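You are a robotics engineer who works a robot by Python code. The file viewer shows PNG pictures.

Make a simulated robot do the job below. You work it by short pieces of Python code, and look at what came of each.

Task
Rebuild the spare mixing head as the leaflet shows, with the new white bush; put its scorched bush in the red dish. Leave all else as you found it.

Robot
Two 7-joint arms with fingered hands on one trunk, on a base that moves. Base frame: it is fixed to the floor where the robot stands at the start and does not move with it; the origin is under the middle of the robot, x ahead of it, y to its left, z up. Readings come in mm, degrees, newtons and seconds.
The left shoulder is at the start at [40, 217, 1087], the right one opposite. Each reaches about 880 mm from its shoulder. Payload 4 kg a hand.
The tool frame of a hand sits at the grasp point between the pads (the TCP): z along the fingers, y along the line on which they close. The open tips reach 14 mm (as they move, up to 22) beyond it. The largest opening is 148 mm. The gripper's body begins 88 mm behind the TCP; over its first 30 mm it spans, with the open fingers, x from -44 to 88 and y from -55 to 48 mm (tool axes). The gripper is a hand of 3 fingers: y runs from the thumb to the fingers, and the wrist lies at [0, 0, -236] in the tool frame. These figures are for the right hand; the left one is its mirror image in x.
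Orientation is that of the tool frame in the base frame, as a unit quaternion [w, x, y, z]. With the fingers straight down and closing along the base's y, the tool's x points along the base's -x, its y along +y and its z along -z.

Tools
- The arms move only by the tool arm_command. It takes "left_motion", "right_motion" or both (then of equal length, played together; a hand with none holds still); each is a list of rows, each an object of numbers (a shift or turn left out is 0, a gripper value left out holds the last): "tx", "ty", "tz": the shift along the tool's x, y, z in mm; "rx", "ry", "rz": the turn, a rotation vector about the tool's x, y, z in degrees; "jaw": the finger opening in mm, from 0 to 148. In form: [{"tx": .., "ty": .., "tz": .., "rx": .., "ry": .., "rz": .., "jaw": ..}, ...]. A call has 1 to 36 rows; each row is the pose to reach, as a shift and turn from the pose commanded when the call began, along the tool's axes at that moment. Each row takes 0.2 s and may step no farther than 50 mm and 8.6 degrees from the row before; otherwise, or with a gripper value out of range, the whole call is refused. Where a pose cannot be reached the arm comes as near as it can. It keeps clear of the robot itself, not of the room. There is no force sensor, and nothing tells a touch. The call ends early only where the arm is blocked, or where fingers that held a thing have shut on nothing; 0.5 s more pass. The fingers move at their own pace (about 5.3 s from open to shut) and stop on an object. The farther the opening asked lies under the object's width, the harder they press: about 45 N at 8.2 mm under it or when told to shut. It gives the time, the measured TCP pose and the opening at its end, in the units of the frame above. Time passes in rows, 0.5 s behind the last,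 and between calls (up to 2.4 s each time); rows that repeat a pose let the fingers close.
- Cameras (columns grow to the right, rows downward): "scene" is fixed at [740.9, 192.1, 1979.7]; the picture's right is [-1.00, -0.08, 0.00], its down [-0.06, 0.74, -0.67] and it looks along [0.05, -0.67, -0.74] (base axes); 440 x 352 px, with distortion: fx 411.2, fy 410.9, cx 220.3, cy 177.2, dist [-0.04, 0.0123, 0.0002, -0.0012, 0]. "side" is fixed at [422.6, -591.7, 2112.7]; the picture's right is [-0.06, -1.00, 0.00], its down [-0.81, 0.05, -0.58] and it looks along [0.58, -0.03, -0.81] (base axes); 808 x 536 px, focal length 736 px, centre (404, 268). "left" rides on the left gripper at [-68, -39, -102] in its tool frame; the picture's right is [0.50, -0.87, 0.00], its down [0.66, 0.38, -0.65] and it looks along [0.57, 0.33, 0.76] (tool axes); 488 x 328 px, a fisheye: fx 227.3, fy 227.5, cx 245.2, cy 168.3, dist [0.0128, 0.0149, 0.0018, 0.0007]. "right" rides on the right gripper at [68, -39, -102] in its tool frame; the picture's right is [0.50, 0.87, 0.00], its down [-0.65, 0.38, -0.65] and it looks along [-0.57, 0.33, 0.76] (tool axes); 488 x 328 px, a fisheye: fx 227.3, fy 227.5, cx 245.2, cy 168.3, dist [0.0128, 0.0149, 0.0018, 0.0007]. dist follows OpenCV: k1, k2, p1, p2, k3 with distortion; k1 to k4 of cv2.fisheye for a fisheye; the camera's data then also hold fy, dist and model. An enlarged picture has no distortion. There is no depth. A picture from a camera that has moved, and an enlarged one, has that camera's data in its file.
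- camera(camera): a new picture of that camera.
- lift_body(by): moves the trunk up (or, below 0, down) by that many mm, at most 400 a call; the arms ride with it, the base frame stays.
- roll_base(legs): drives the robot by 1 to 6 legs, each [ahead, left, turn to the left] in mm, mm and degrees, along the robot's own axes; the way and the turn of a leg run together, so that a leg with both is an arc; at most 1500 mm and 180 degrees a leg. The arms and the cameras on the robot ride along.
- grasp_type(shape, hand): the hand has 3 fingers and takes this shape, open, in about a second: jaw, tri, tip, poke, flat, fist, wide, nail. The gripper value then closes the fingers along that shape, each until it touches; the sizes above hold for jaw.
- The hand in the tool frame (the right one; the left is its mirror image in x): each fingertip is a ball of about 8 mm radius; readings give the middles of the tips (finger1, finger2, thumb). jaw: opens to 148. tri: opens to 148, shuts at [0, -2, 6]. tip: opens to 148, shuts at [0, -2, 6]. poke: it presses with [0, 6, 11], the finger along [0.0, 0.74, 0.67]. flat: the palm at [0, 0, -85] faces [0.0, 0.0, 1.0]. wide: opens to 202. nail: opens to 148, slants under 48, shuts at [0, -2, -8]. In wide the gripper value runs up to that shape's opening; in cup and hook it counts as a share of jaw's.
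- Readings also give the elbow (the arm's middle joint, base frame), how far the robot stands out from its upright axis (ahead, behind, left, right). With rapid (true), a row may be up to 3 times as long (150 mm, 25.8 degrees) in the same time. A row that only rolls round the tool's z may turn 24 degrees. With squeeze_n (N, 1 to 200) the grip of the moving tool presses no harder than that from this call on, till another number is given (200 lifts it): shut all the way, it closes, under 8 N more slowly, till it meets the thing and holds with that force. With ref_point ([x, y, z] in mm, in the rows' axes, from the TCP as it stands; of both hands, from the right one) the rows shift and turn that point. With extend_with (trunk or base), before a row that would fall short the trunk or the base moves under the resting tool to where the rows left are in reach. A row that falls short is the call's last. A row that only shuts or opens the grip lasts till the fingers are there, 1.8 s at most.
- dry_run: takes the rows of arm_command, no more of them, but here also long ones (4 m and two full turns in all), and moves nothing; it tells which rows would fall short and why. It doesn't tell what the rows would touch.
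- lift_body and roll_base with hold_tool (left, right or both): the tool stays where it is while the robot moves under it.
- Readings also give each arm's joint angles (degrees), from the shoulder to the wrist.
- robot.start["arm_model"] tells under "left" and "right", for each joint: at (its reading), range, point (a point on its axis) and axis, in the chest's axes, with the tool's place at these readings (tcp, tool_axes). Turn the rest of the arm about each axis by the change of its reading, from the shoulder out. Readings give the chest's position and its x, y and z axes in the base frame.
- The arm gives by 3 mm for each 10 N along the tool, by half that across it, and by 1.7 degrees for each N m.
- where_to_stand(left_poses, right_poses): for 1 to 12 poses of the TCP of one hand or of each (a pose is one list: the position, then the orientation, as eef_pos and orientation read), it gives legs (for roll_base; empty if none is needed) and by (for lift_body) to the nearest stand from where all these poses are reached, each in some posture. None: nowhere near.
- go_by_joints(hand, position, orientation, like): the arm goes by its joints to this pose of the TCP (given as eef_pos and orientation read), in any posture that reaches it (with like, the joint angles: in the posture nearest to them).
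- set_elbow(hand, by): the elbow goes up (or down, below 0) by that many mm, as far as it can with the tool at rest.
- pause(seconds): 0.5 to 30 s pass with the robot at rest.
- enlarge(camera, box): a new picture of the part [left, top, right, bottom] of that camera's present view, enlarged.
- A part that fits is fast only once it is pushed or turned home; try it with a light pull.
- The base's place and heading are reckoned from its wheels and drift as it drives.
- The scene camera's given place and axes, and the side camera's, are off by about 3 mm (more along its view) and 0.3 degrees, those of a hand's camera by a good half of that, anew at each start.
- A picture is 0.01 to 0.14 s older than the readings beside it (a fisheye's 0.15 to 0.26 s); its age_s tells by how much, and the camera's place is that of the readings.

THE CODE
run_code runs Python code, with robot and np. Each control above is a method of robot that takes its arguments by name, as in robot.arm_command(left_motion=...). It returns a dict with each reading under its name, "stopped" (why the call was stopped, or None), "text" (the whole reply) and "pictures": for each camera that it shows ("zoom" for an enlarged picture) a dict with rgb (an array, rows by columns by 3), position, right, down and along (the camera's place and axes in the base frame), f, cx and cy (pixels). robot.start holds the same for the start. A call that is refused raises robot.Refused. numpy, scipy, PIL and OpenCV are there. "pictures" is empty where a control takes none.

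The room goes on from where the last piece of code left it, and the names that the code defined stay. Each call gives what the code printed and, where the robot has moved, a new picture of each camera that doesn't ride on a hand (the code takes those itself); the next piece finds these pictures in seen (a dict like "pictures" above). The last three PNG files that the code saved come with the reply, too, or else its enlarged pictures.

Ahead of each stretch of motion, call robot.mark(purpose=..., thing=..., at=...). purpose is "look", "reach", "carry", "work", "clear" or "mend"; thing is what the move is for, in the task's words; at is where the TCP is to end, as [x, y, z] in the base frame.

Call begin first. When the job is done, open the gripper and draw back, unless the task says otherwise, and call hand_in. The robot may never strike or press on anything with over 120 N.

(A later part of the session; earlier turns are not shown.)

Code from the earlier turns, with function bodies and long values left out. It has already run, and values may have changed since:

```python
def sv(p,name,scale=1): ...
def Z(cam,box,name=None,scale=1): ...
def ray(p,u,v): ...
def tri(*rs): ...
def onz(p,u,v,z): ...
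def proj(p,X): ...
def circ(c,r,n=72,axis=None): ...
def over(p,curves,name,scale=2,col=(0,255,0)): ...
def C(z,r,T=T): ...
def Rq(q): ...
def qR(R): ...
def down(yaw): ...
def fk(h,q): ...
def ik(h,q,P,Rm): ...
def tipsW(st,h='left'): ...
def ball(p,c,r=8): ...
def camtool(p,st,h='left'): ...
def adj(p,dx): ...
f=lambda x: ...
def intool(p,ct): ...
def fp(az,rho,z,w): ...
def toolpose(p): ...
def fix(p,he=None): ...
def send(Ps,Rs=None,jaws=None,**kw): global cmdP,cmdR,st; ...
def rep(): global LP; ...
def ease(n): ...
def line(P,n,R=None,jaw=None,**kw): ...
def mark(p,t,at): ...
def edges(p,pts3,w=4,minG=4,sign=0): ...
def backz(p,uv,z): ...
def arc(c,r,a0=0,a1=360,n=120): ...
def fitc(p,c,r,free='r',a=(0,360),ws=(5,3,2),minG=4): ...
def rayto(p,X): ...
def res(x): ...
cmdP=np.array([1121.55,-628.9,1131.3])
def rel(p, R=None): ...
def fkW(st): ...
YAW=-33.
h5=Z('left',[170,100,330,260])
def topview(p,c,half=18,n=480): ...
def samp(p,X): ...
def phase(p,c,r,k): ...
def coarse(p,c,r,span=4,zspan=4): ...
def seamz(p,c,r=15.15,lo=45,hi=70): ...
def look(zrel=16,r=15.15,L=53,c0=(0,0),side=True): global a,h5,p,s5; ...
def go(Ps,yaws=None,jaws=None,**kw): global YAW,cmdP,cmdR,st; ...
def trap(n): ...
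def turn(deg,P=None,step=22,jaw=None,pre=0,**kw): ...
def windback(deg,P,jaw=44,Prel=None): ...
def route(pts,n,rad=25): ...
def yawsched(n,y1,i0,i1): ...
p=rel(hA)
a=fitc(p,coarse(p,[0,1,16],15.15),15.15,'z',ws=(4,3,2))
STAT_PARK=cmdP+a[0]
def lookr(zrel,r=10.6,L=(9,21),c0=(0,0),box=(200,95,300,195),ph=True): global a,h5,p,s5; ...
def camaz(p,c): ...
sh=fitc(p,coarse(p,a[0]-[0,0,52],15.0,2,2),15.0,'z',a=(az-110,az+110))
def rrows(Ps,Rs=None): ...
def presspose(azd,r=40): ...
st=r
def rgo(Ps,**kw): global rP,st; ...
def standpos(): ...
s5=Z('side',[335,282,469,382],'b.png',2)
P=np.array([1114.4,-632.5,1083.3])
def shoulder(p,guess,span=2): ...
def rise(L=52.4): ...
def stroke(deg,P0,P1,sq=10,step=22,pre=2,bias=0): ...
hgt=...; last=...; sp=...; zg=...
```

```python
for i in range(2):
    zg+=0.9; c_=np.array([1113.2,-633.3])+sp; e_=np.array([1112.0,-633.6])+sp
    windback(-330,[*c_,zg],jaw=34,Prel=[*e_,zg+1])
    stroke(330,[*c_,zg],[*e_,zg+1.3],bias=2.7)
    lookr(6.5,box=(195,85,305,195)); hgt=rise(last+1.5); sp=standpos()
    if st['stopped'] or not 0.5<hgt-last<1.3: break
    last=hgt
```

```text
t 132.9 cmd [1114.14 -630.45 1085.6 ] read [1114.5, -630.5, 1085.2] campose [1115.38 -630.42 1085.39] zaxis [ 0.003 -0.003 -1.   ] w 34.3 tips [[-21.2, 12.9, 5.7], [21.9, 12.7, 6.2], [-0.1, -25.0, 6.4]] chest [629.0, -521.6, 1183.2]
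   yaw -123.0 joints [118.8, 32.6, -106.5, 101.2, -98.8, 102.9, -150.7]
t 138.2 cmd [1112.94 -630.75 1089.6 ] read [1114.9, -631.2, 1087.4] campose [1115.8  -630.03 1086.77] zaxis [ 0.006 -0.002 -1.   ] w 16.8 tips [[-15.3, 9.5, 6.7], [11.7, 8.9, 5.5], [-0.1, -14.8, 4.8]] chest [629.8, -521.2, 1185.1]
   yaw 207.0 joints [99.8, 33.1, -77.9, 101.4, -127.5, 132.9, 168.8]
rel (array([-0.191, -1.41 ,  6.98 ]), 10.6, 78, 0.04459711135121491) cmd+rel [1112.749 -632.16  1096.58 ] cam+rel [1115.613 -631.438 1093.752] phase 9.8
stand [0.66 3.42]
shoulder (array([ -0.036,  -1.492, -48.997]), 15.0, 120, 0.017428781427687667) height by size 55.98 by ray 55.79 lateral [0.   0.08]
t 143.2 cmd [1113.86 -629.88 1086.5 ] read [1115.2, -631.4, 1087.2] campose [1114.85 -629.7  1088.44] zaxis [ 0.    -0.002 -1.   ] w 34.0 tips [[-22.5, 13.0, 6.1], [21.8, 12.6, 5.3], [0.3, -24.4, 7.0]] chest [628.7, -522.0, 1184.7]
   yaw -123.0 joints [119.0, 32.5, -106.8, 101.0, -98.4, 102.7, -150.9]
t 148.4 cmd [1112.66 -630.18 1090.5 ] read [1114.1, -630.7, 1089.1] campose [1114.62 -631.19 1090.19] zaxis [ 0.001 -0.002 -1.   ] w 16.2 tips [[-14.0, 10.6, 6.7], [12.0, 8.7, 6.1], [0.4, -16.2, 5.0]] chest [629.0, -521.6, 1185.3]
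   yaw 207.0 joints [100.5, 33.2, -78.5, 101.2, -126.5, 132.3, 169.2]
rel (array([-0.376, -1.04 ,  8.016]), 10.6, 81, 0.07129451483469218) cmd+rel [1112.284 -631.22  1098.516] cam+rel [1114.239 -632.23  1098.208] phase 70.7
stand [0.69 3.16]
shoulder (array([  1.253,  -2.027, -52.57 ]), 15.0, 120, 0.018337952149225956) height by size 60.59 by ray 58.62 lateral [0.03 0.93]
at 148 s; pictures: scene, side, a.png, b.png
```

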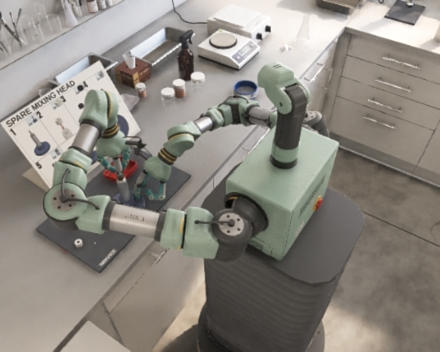

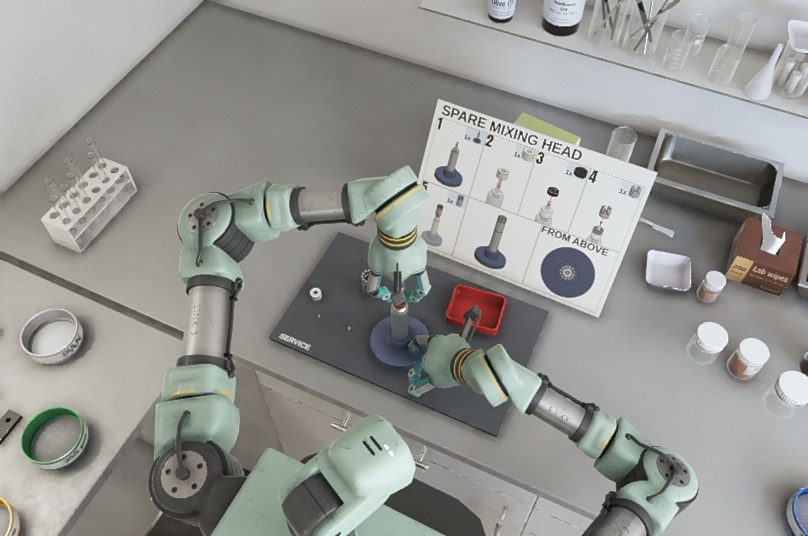

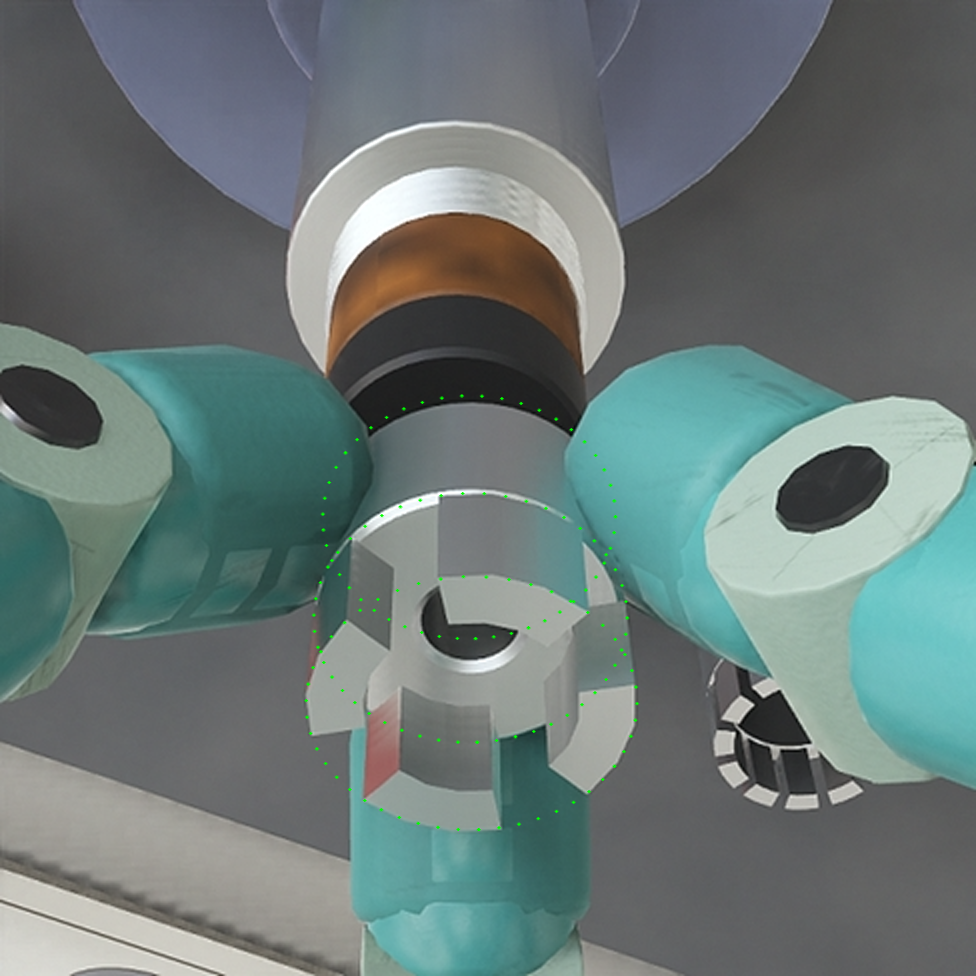

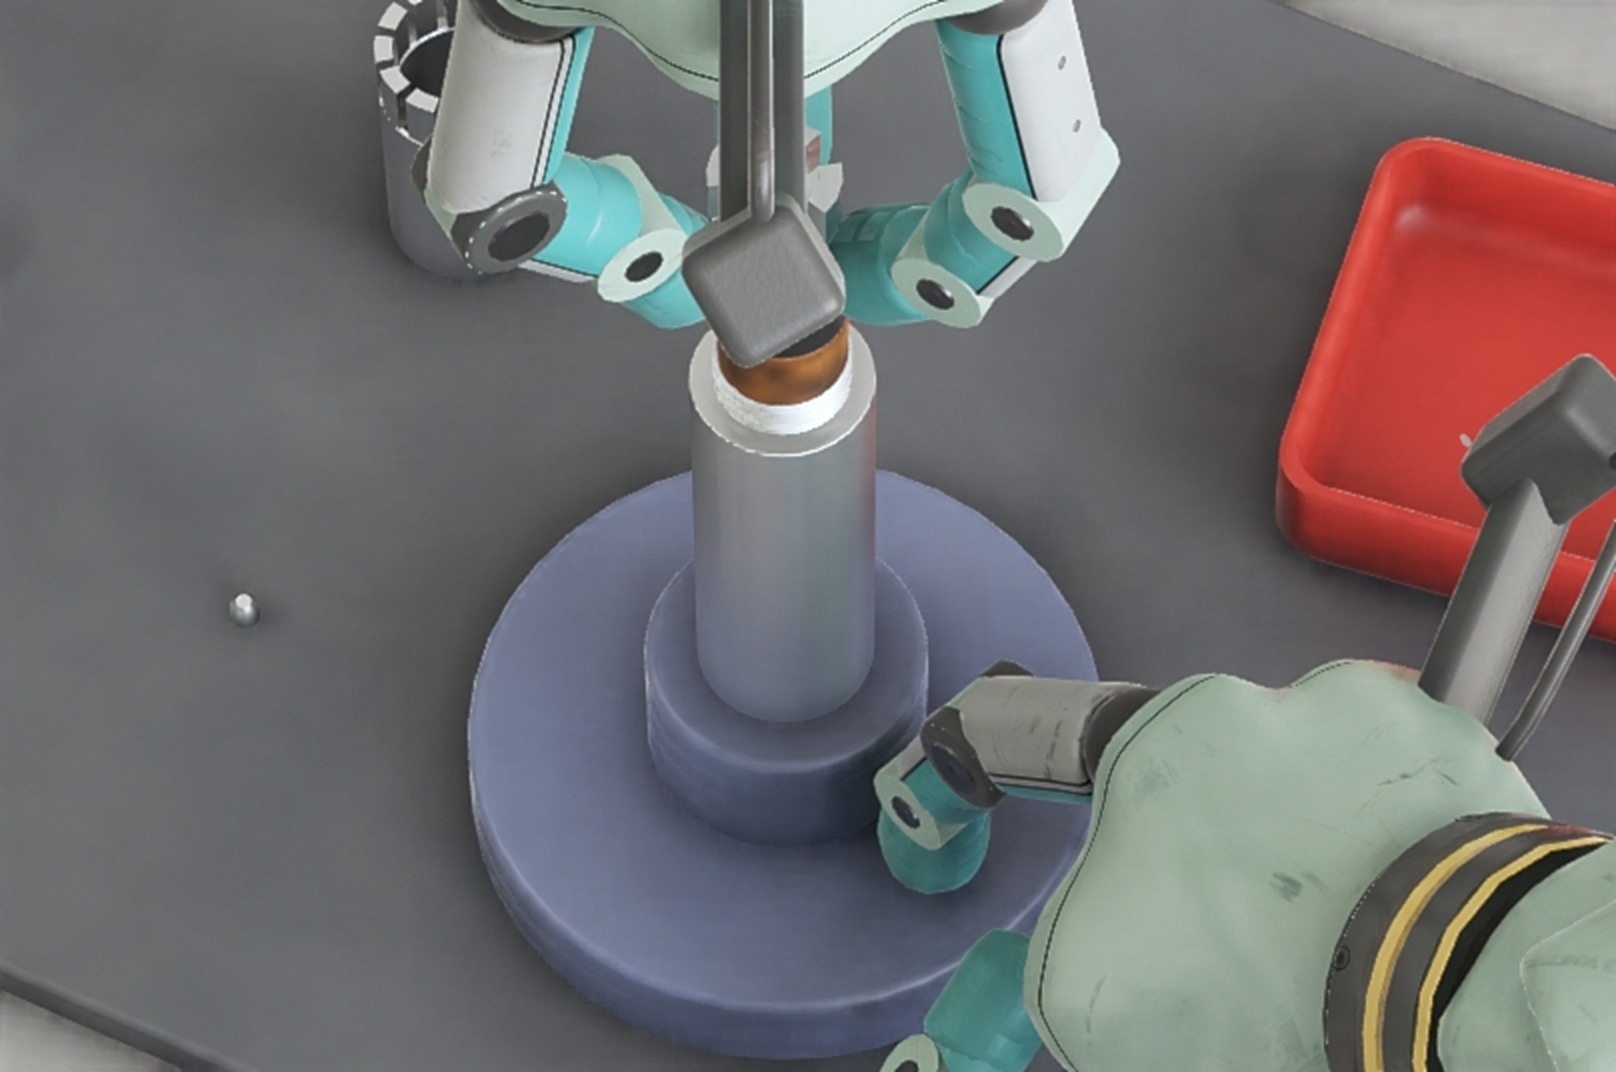

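```python
PC=np.array([1180.5,-481.5])
mark('carry','rotor of the mixing head',[*PC,921])
x0=[1113.4,-630.9]
Ps=route([[*x0,1125],[*PC,1090],[*PC,931]],19,rad=[18,60]); ys=yawsched(19,157,3,16)
print(Ps[:7].round())
go(Ps,ys)
hC=Z('left',[195,85,305,195]);p=rel(hC); a=fitc(p,coarse(p,[0,0,7],10.6),10.6,'z',ws=(4,3,2));print('rotor',a)
def around(X,half=42,cam='left'):
    u,v=proj(rel(LP),np.array(X,float))[0]; u=min(max(u,half),488-half); v=min(max(v,half),328-half)
    return rel(Z(cam,[int(u-half),int(v-half),int(u+half),int(v+half)]))
g=np.array([1229,-475.5,920])-cmdP; pb=around(g); ab=fitc(pb,coarse(pb,g,10.62,6,4),10.62,'z');print('bush',ab,'cmd+rel',cmdP+ab[0],'pinC rel',ab[0]+[-48.5,-6.2,-8.2])
over(p,[circ(a[0],10.6),circ(a[0]-[0,0,20.6],10.6)],'a.png',2); over(pb,[circ(ab[0],10.62)],'b.png',1.5)
sC=Z('side',[266,268,400,357],'c.png',2)
```

```text
[[1113. -630. 1093.]
 [1113. -630. 1101.]
 [1113. -630. 1113.]
 [1118. -620. 1122.]
 [1126. -603. 1118.]
 [1135. -583. 1114.]
 [1144. -562. 1109.]]
t 152.7 cmd [1180.5 -481.5  931. ] read [1180.3, -481.3, 930.2] campose [1181.2  -483.6   929.79] zaxis [ 0.002 -0.005 -1.   ] w 16.2 tips [[-14.0, 10.6, 6.7], [12.0, 8.7, 6.1], [-0.7, -16.3, 5.1]] chest [628.7, -521.1, 1185.9]
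   yaw 157.0 joints [87.7, 57.8, -90.2, 109.0, -126.0, 106.8, 114.4]
rotor (array([-0.538, -0.987,  7.53 ]), 10.6, 84, 0.035607744778936024)
bush (array([ 50.809,   5.328, -10.124]), 10.62, 61, 0.030864725412236282) cmd+rel [1231.309 -476.172  920.876] pinC rel [  2.309  -0.872 -18.324]
at 153 s; pictures: scene, side, a.png, b.png, c.png
```

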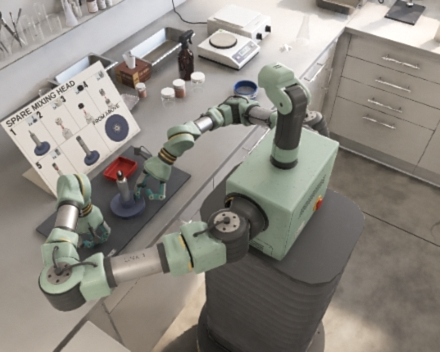

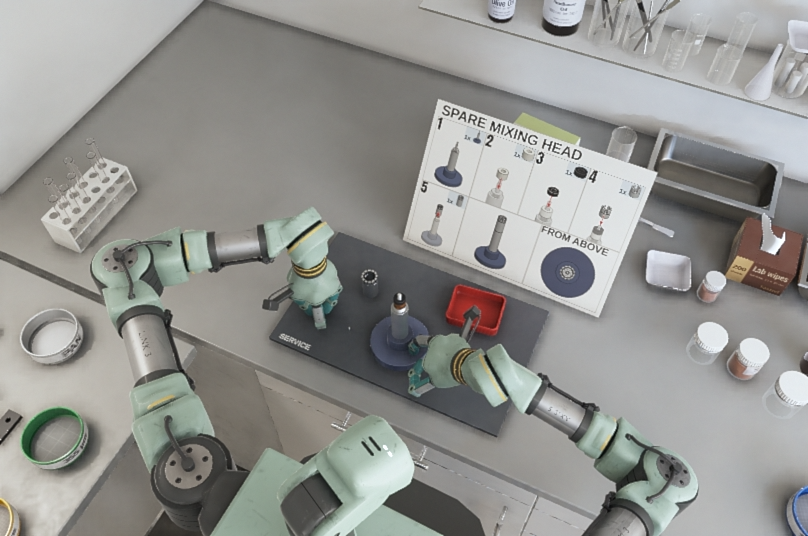

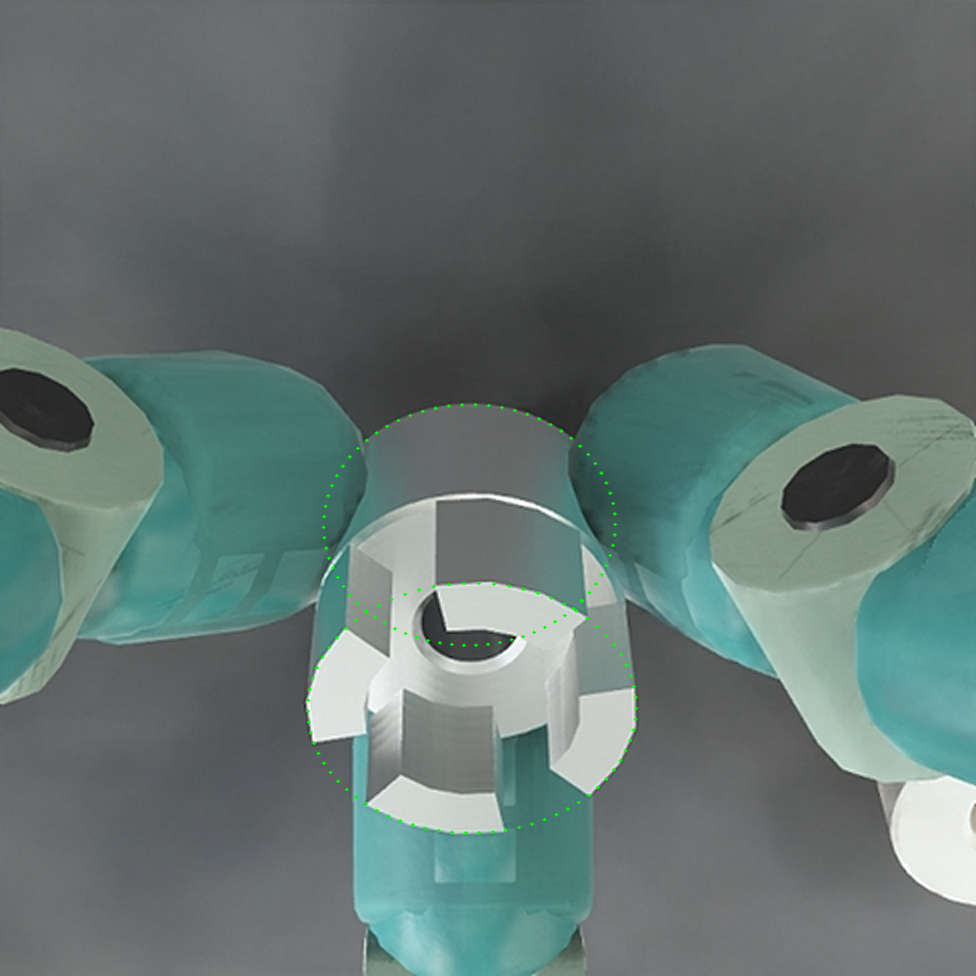

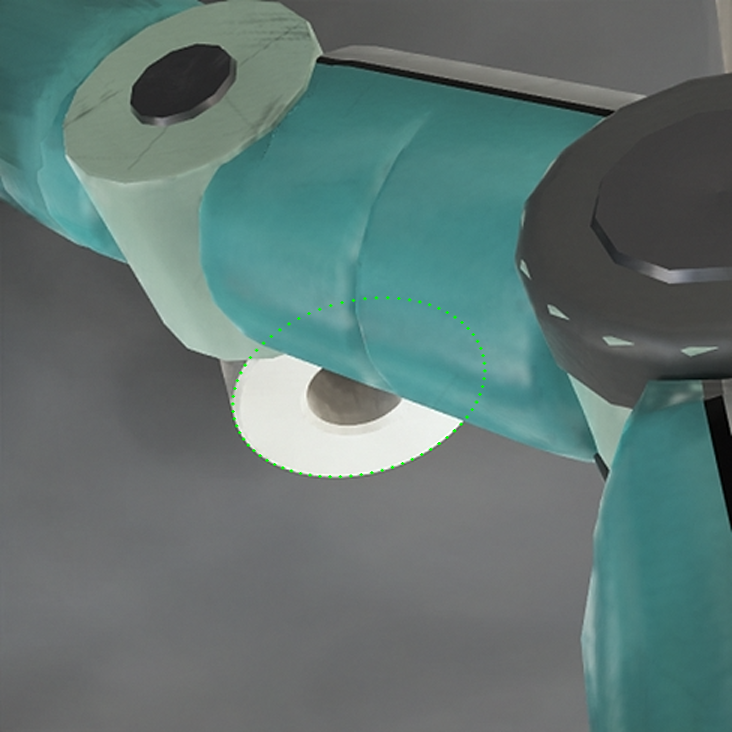

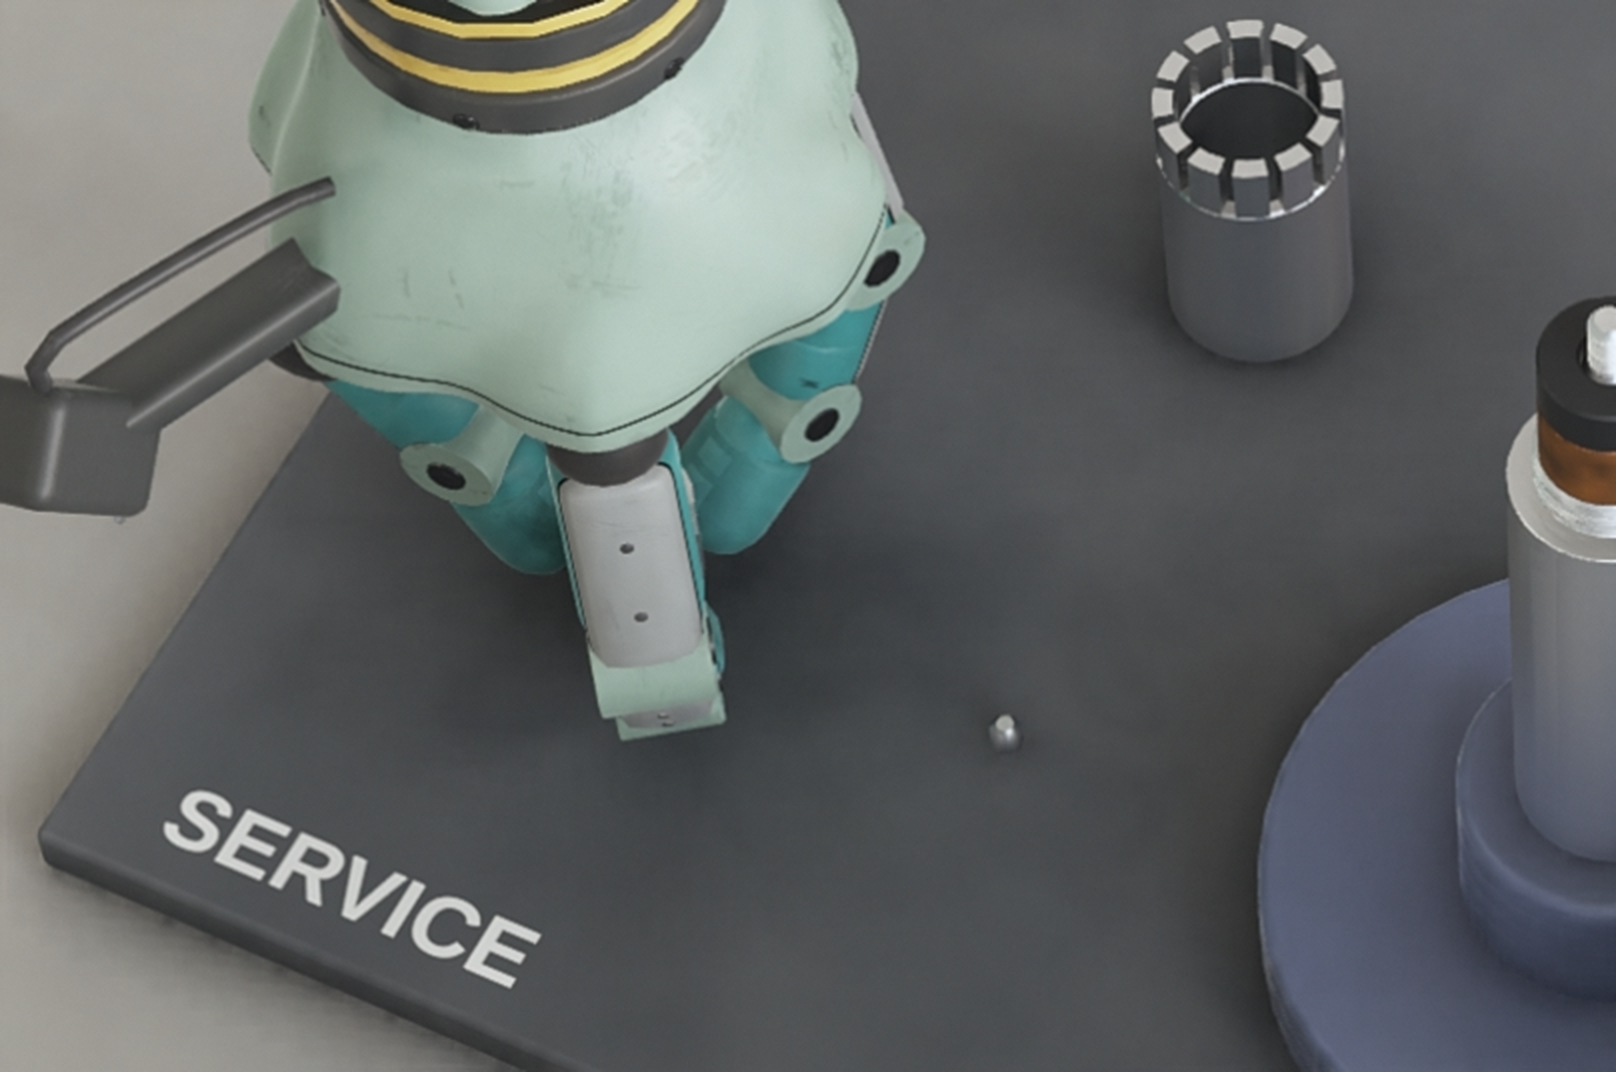

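```python
gB=ab[0]+[-48.5-31.7,-6.2-57.3,-8.2]; pB=around(gB); over(pB,[gB[None]],'a.png',2)
gS=STAT_PARK-cmdP; pS=around(gS); 
try:
    aS=fitc(pS,coarse(pS,gS,15.15,6,4),15.15,'z'); print(aS,aS[0]+cmdP); over(pS,[circ(aS[0],15.15),circ(aS[0]-[0,0,52.3],15.15)],'b.png',2)
except Exception as e: sv(pS,'b.png',2)
sk2=Z('side',[356,272,446,332],'c.png',2)
```

```text
(array([  59.37 , -104.759,   28.794]), 15.15, 73, 0.3107527253302482) [1239.87  -586.259  959.794]
at 153 s; pictures: a.png, b.png, c.png
```

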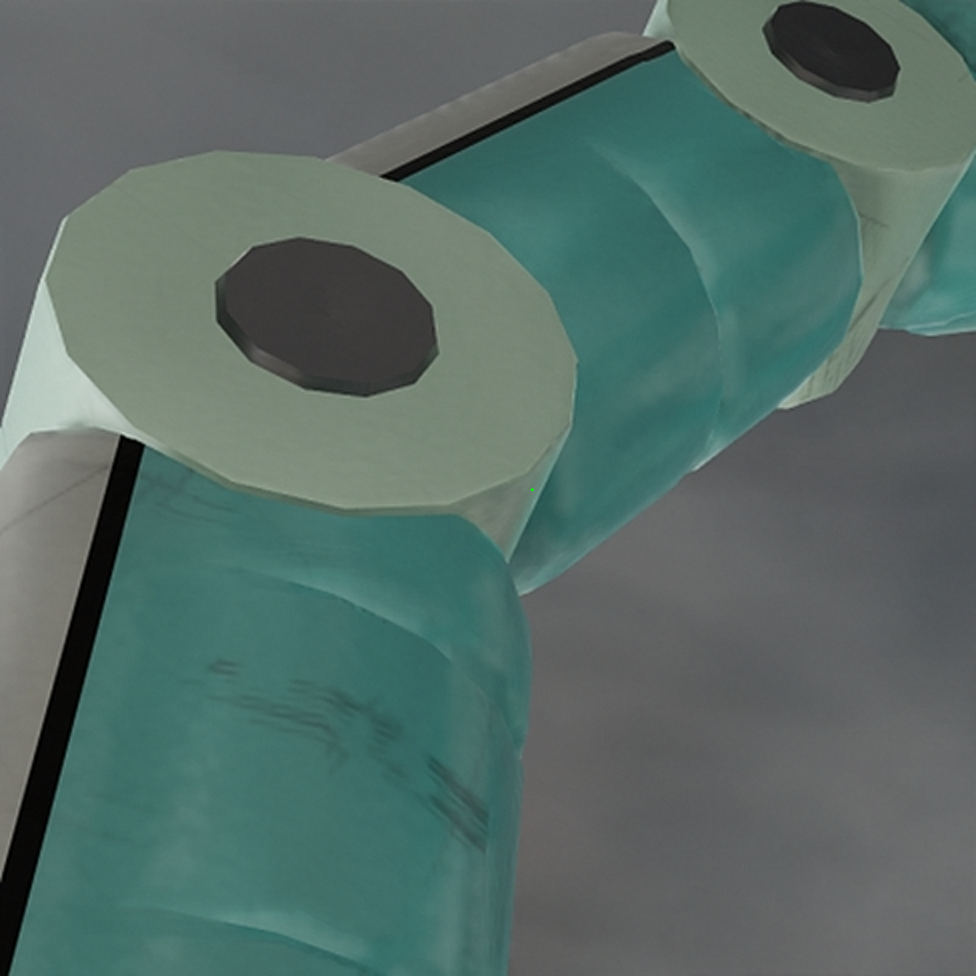

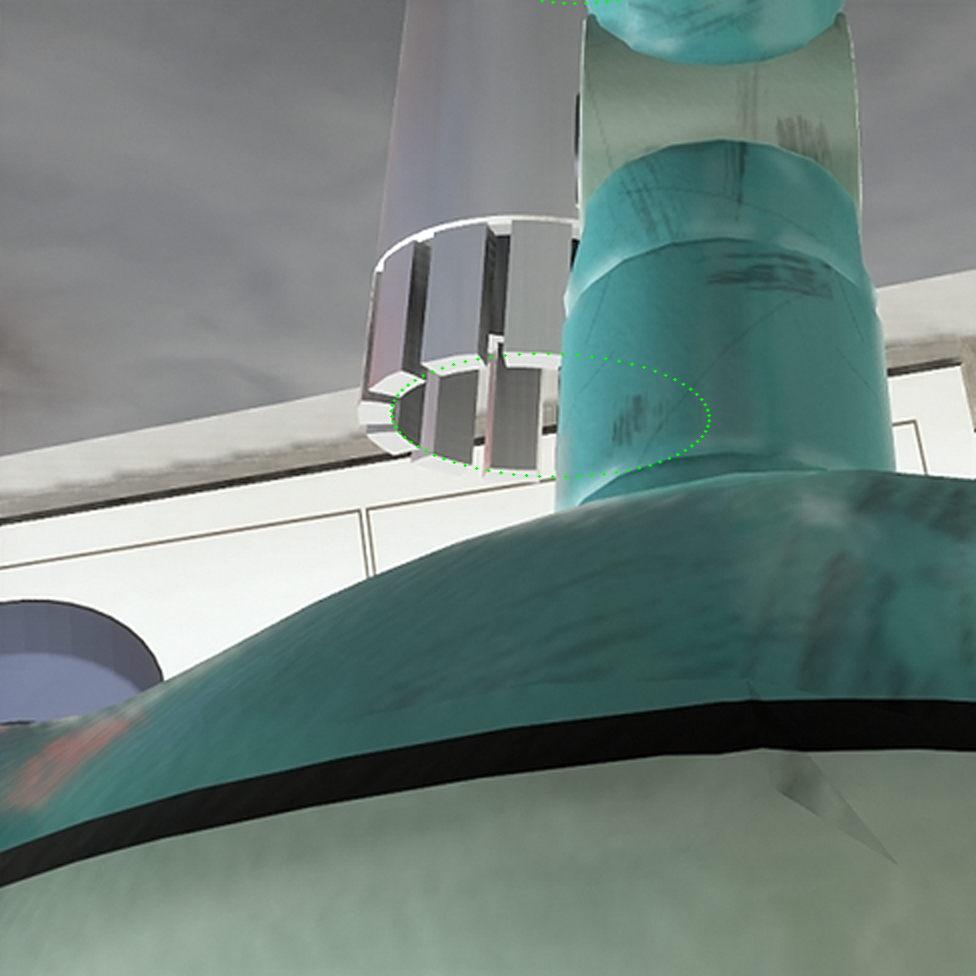

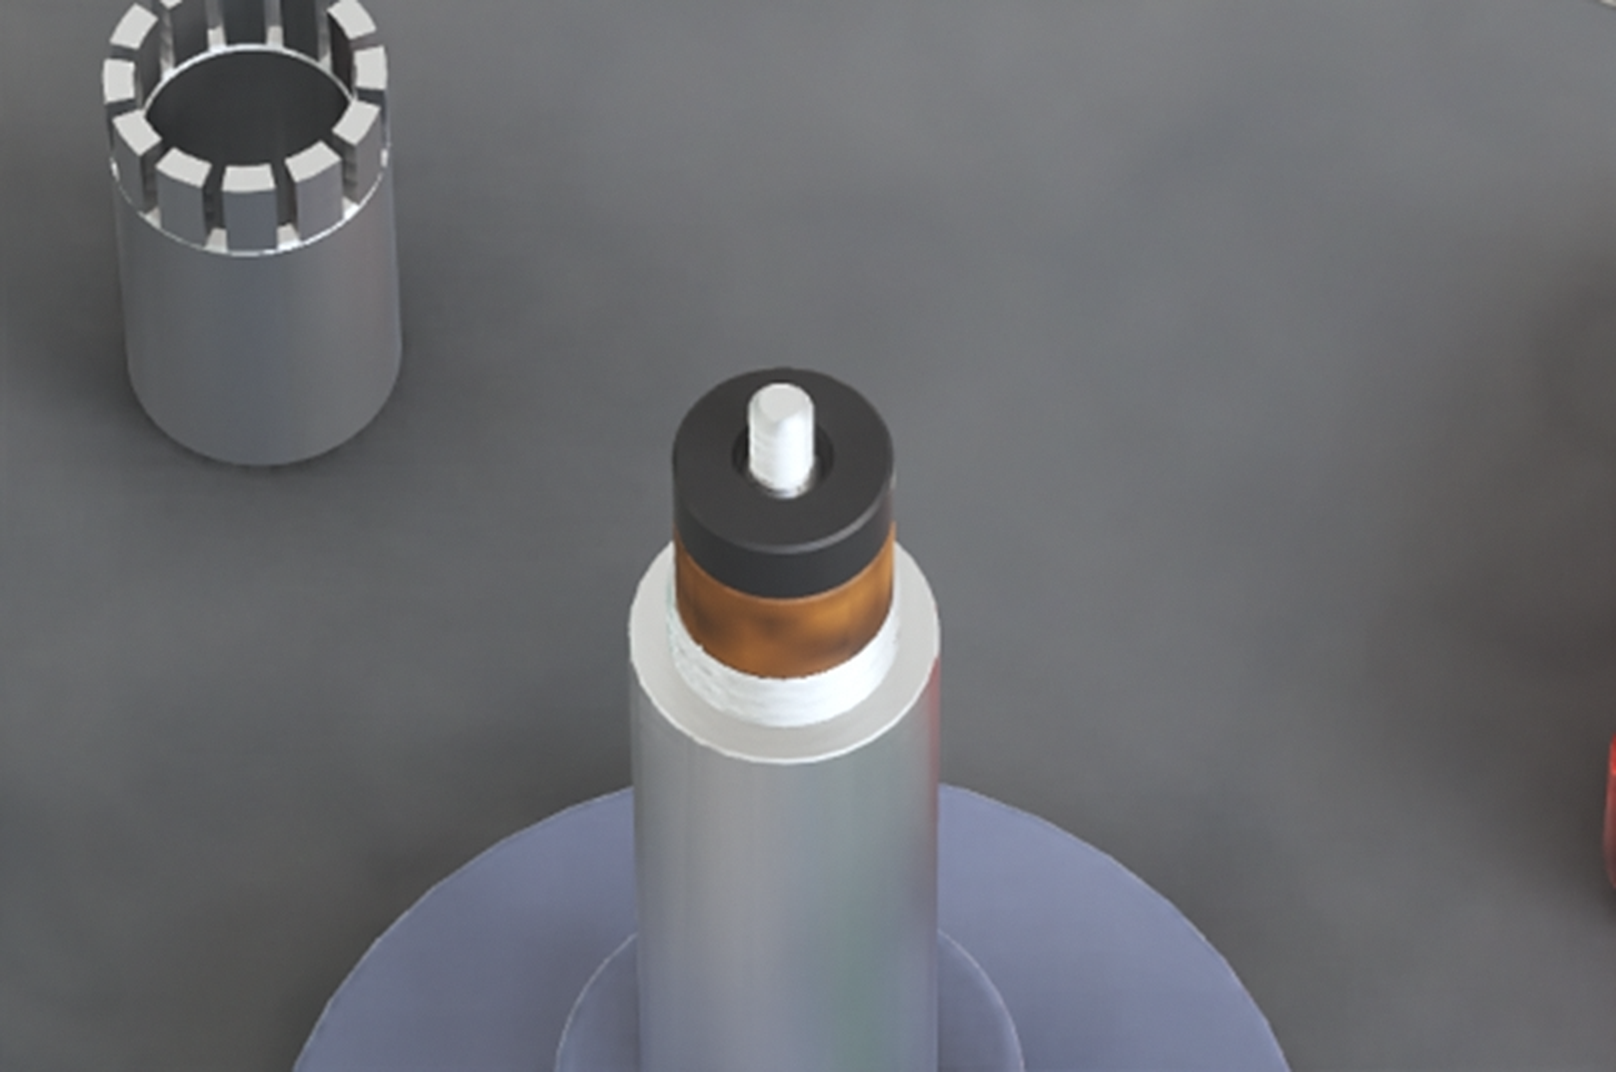

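```python
go([[1182.5,-481.4,930],[1183.1,-481.4,928],[1183.1,-481.4,925],[1183.1,-481.4,922.3],[1183.1,-481.4,921]])
hC=Z('left',[195,85,305,195]);p=rel(hC); a=fitc(p,coarse(p,[0,0,7],10.6),10.6,'z',ws=(4,3,2));print('rotor',a)
g=np.array([1231.3,-476.2,920.8])-cmdP; pb=around(g); ab=fitc(pb,coarse(pb,g,10.62,6,4),10.62,'z');print('bush',ab,'cmd+rel',cmdP+ab[0],'pinC rel',ab[0]+[-48.5,-6.2,-8.2])
over(p,[circ(a[0],10.6),circ(a[0]-[0,0,20.6],10.6)],'a.png',2); over(pb,[circ(ab[0],10.62)],'b.png',1.5)
```

```text
t 154.2 cmd [1183.1 -481.4  921. ] read [1183.9, -481.1, 924.3] campose [1184.63 -481.31  925.22] zaxis [ 0.003 -0.006 -1.   ] w 16.9 tips [[-14.0, 10.6, 6.7], [12.0, 8.7, 6.1], [0.0, -14.7, 5.8]] chest [628.6, -519.9, 1185.9]
   yaw 157.0 joints [86.8, 57.8, -90.2, 108.2, -126.2, 105.9, 114.1]
rotor (array([-0.554, -0.921,  7.76 ]), 10.6, 85, 0.03903930294955771)
bush (array([47.854,  4.862, -2.903]), 10.62, 83, 0.03209089608861504) cmd+rel [1230.954 -476.538  918.097] pinC rel [ -0.646  -1.338 -11.103]
at 154 s; pictures: scene, side, a.png, b.png
```

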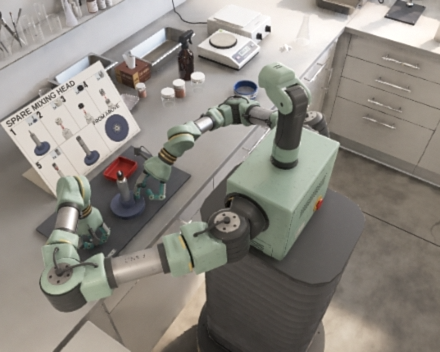

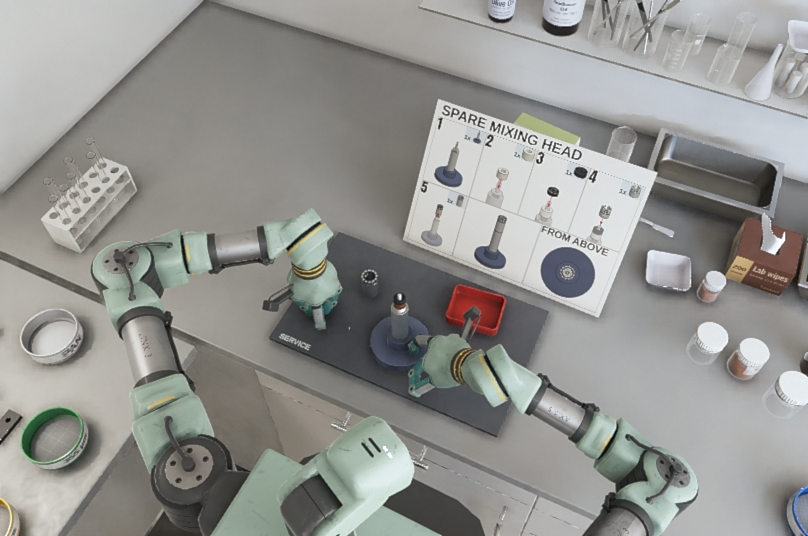

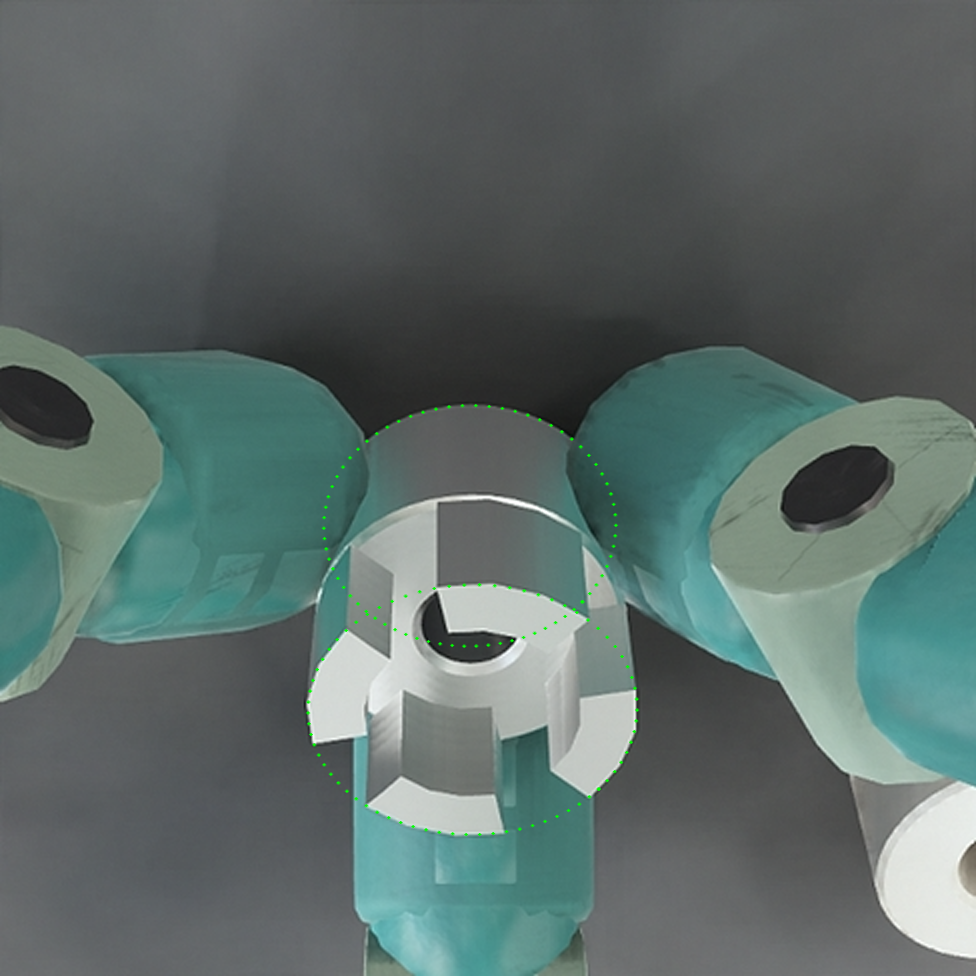

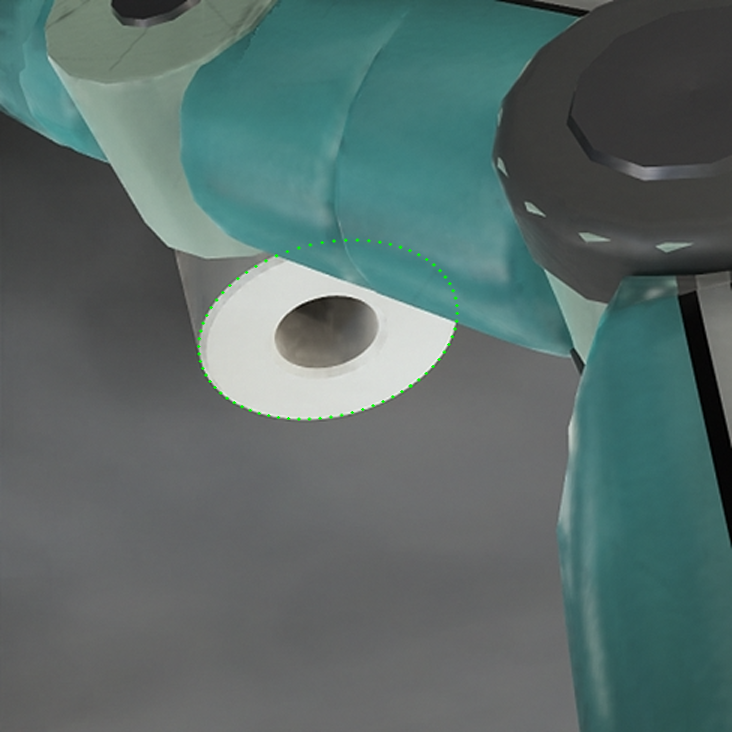

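```python
mark('clear','rotor of the mixing head',[1183.3,-481.4,970])
go([[1183.3,-481.4,924.5]]*2,jaws=[None,35])
hC=Z('left',[195,85,305,195]);p=rel(hC); a=fitc(p,coarse(p,[0,0,6],10.6,5,6),10.6,'z',ws=(4,3,2));print('rotor',a,phase(p,a[0],9.2,4)); ROT_PARK=cmdP+a[0]
g=np.array([1231.3,-476.2,920.8])-cmdP; pb=around(g); ab=fitc(pb,coarse(pb,g,10.62,6,4),10.62,'z');print('bush',ab,'cmd+rel',cmdP+ab[0],'pinC rel',ab[0]+[-48.5,-6.2,-8.2])
over(p,[circ(a[0],10.6),circ(a[0]-[0,0,20.6],10.6)],'a.png',2); over(pb,[circ(ab[0],10.62)],'b.png',1.5)
```

```text
t 156.5 cmd [1183.3 -481.4  924.5] read [1184.4, -480.6, 924.8] campose [1184.91 -481.24  926.07] zaxis [ 0.003 -0.007 -1.   ] w 34.0 tips [[-21.2, 11.6, 5.4], [22.7, 11.7, 6.4], [-0.5, -25.2, 6.1]] chest [629.9, -521.8, 1185.3]
   yaw 157.0 joints [87.0, 57.9, -90.2, 108.2, -126.2, 106.0, 114.0]
rotor (array([-0.156, -0.982,  4.385]), 10.6, 80, 0.051817923873106686) 21.885951731977137
bush (array([47.091,  4.774, -2.627]), 10.62, 120, 0.05000575646162719) cmd+rel [1230.391 -476.626  921.873] pinC rel [ -1.409  -1.426 -10.827]
at 156 s; pictures: scene, side, a.png, b.png
```

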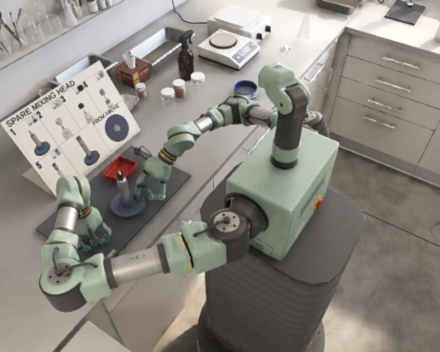

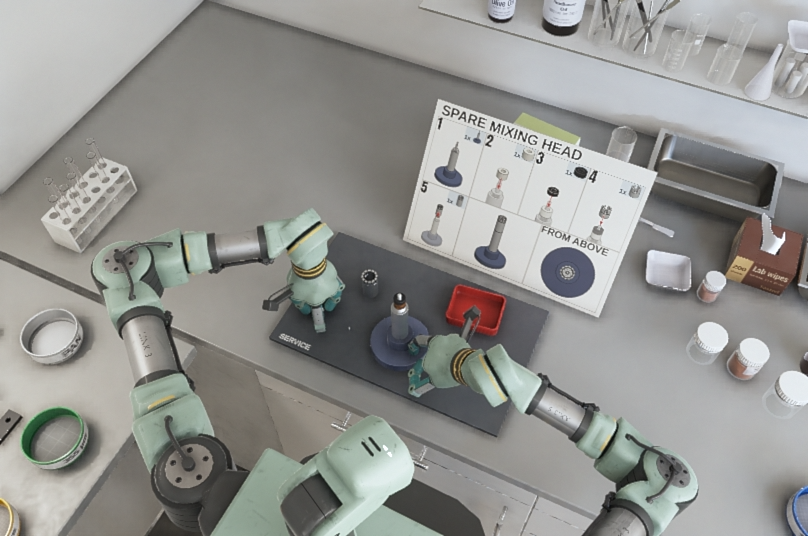

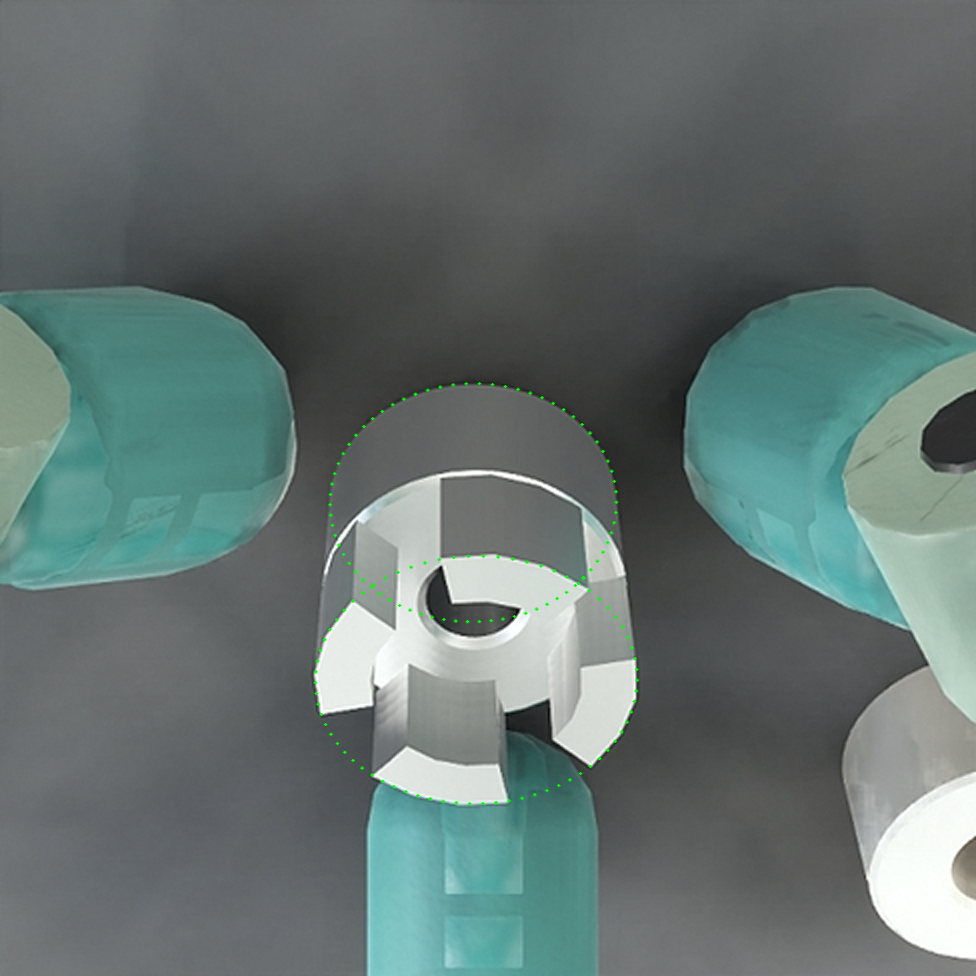

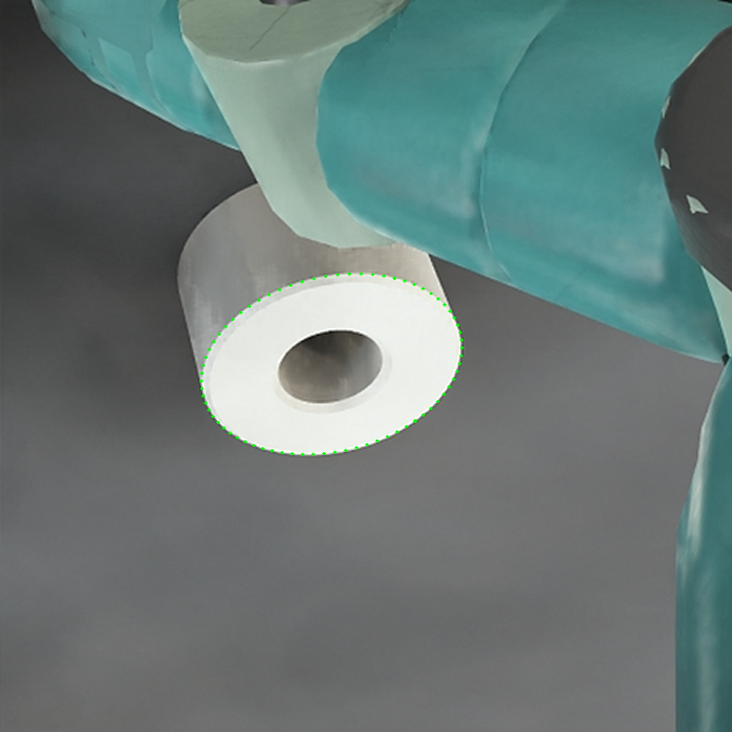

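```python
BUSH_NEW=cmdP+ab[0]; print(ROT_PARK,BUSH_NEW)
HC=np.array([1113.8,-630.3])
mark('reach','black seal of the mixing head',[*HC,1072])
Ps=route([[1183.3,-481.4,1120],[*HC,1120],[*HC,1072]],19,rad=[70,25]); ys=yawsched(19,87,3,16)
go(Ps,ys,35)
def lookh(box=(195,85,305,195),zs=1037.9,rings=((21.7,10.6),(31.5,10.6),(42,2))):
    global h5,p,sh,s5
    h5=Z('left',list(box));p=rel(h5); s5=Z('side',[335,272,469,372],'b.png',2); sp=standpos()
    g=np.r_[np.array([1113.1,-633.5])+sp,zs]-cmdP
    r_=shoulder(p,g,4); sh=r_[0]; print('shoulder rel',r_,'cmd+rel',cmdP+sh,'stand',sp)
    over(p,[circ(sh,15)]+[circ(sh+[0,0,z],r,48) for z,r in rings],'a.png',2)
lookh()
```

```text
[1183.144 -482.382  928.885] [1230.391 -476.626  921.873]
t 160.8 cmd [1113.8 -630.3 1072. ] read [1113.7, -632.6, 1072.1] campose [1114.4  -634.21 1072.16] zaxis [-0.003 -0.005 -1.   ] w 36.7 tips [[-21.6, 12.7, 6.2], [22.3, 13.0, 6.4], [-0.5, -25.2, 6.1]] chest [629.0, -521.5, 1186.4]
   yaw 87.0 joints [106.4, 33.9, -90.7, 102.0, -114.2, 117.0, 56.9]
shoulder rel (array([ -1.587,  -1.498, -36.102]), 15.0, 120, 0.016954691339881478) cmd+rel [1112.213 -631.798 1035.898] stand [0.3  3.03]
at 161 s; pictures: scene, side, b.png, a.png
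```

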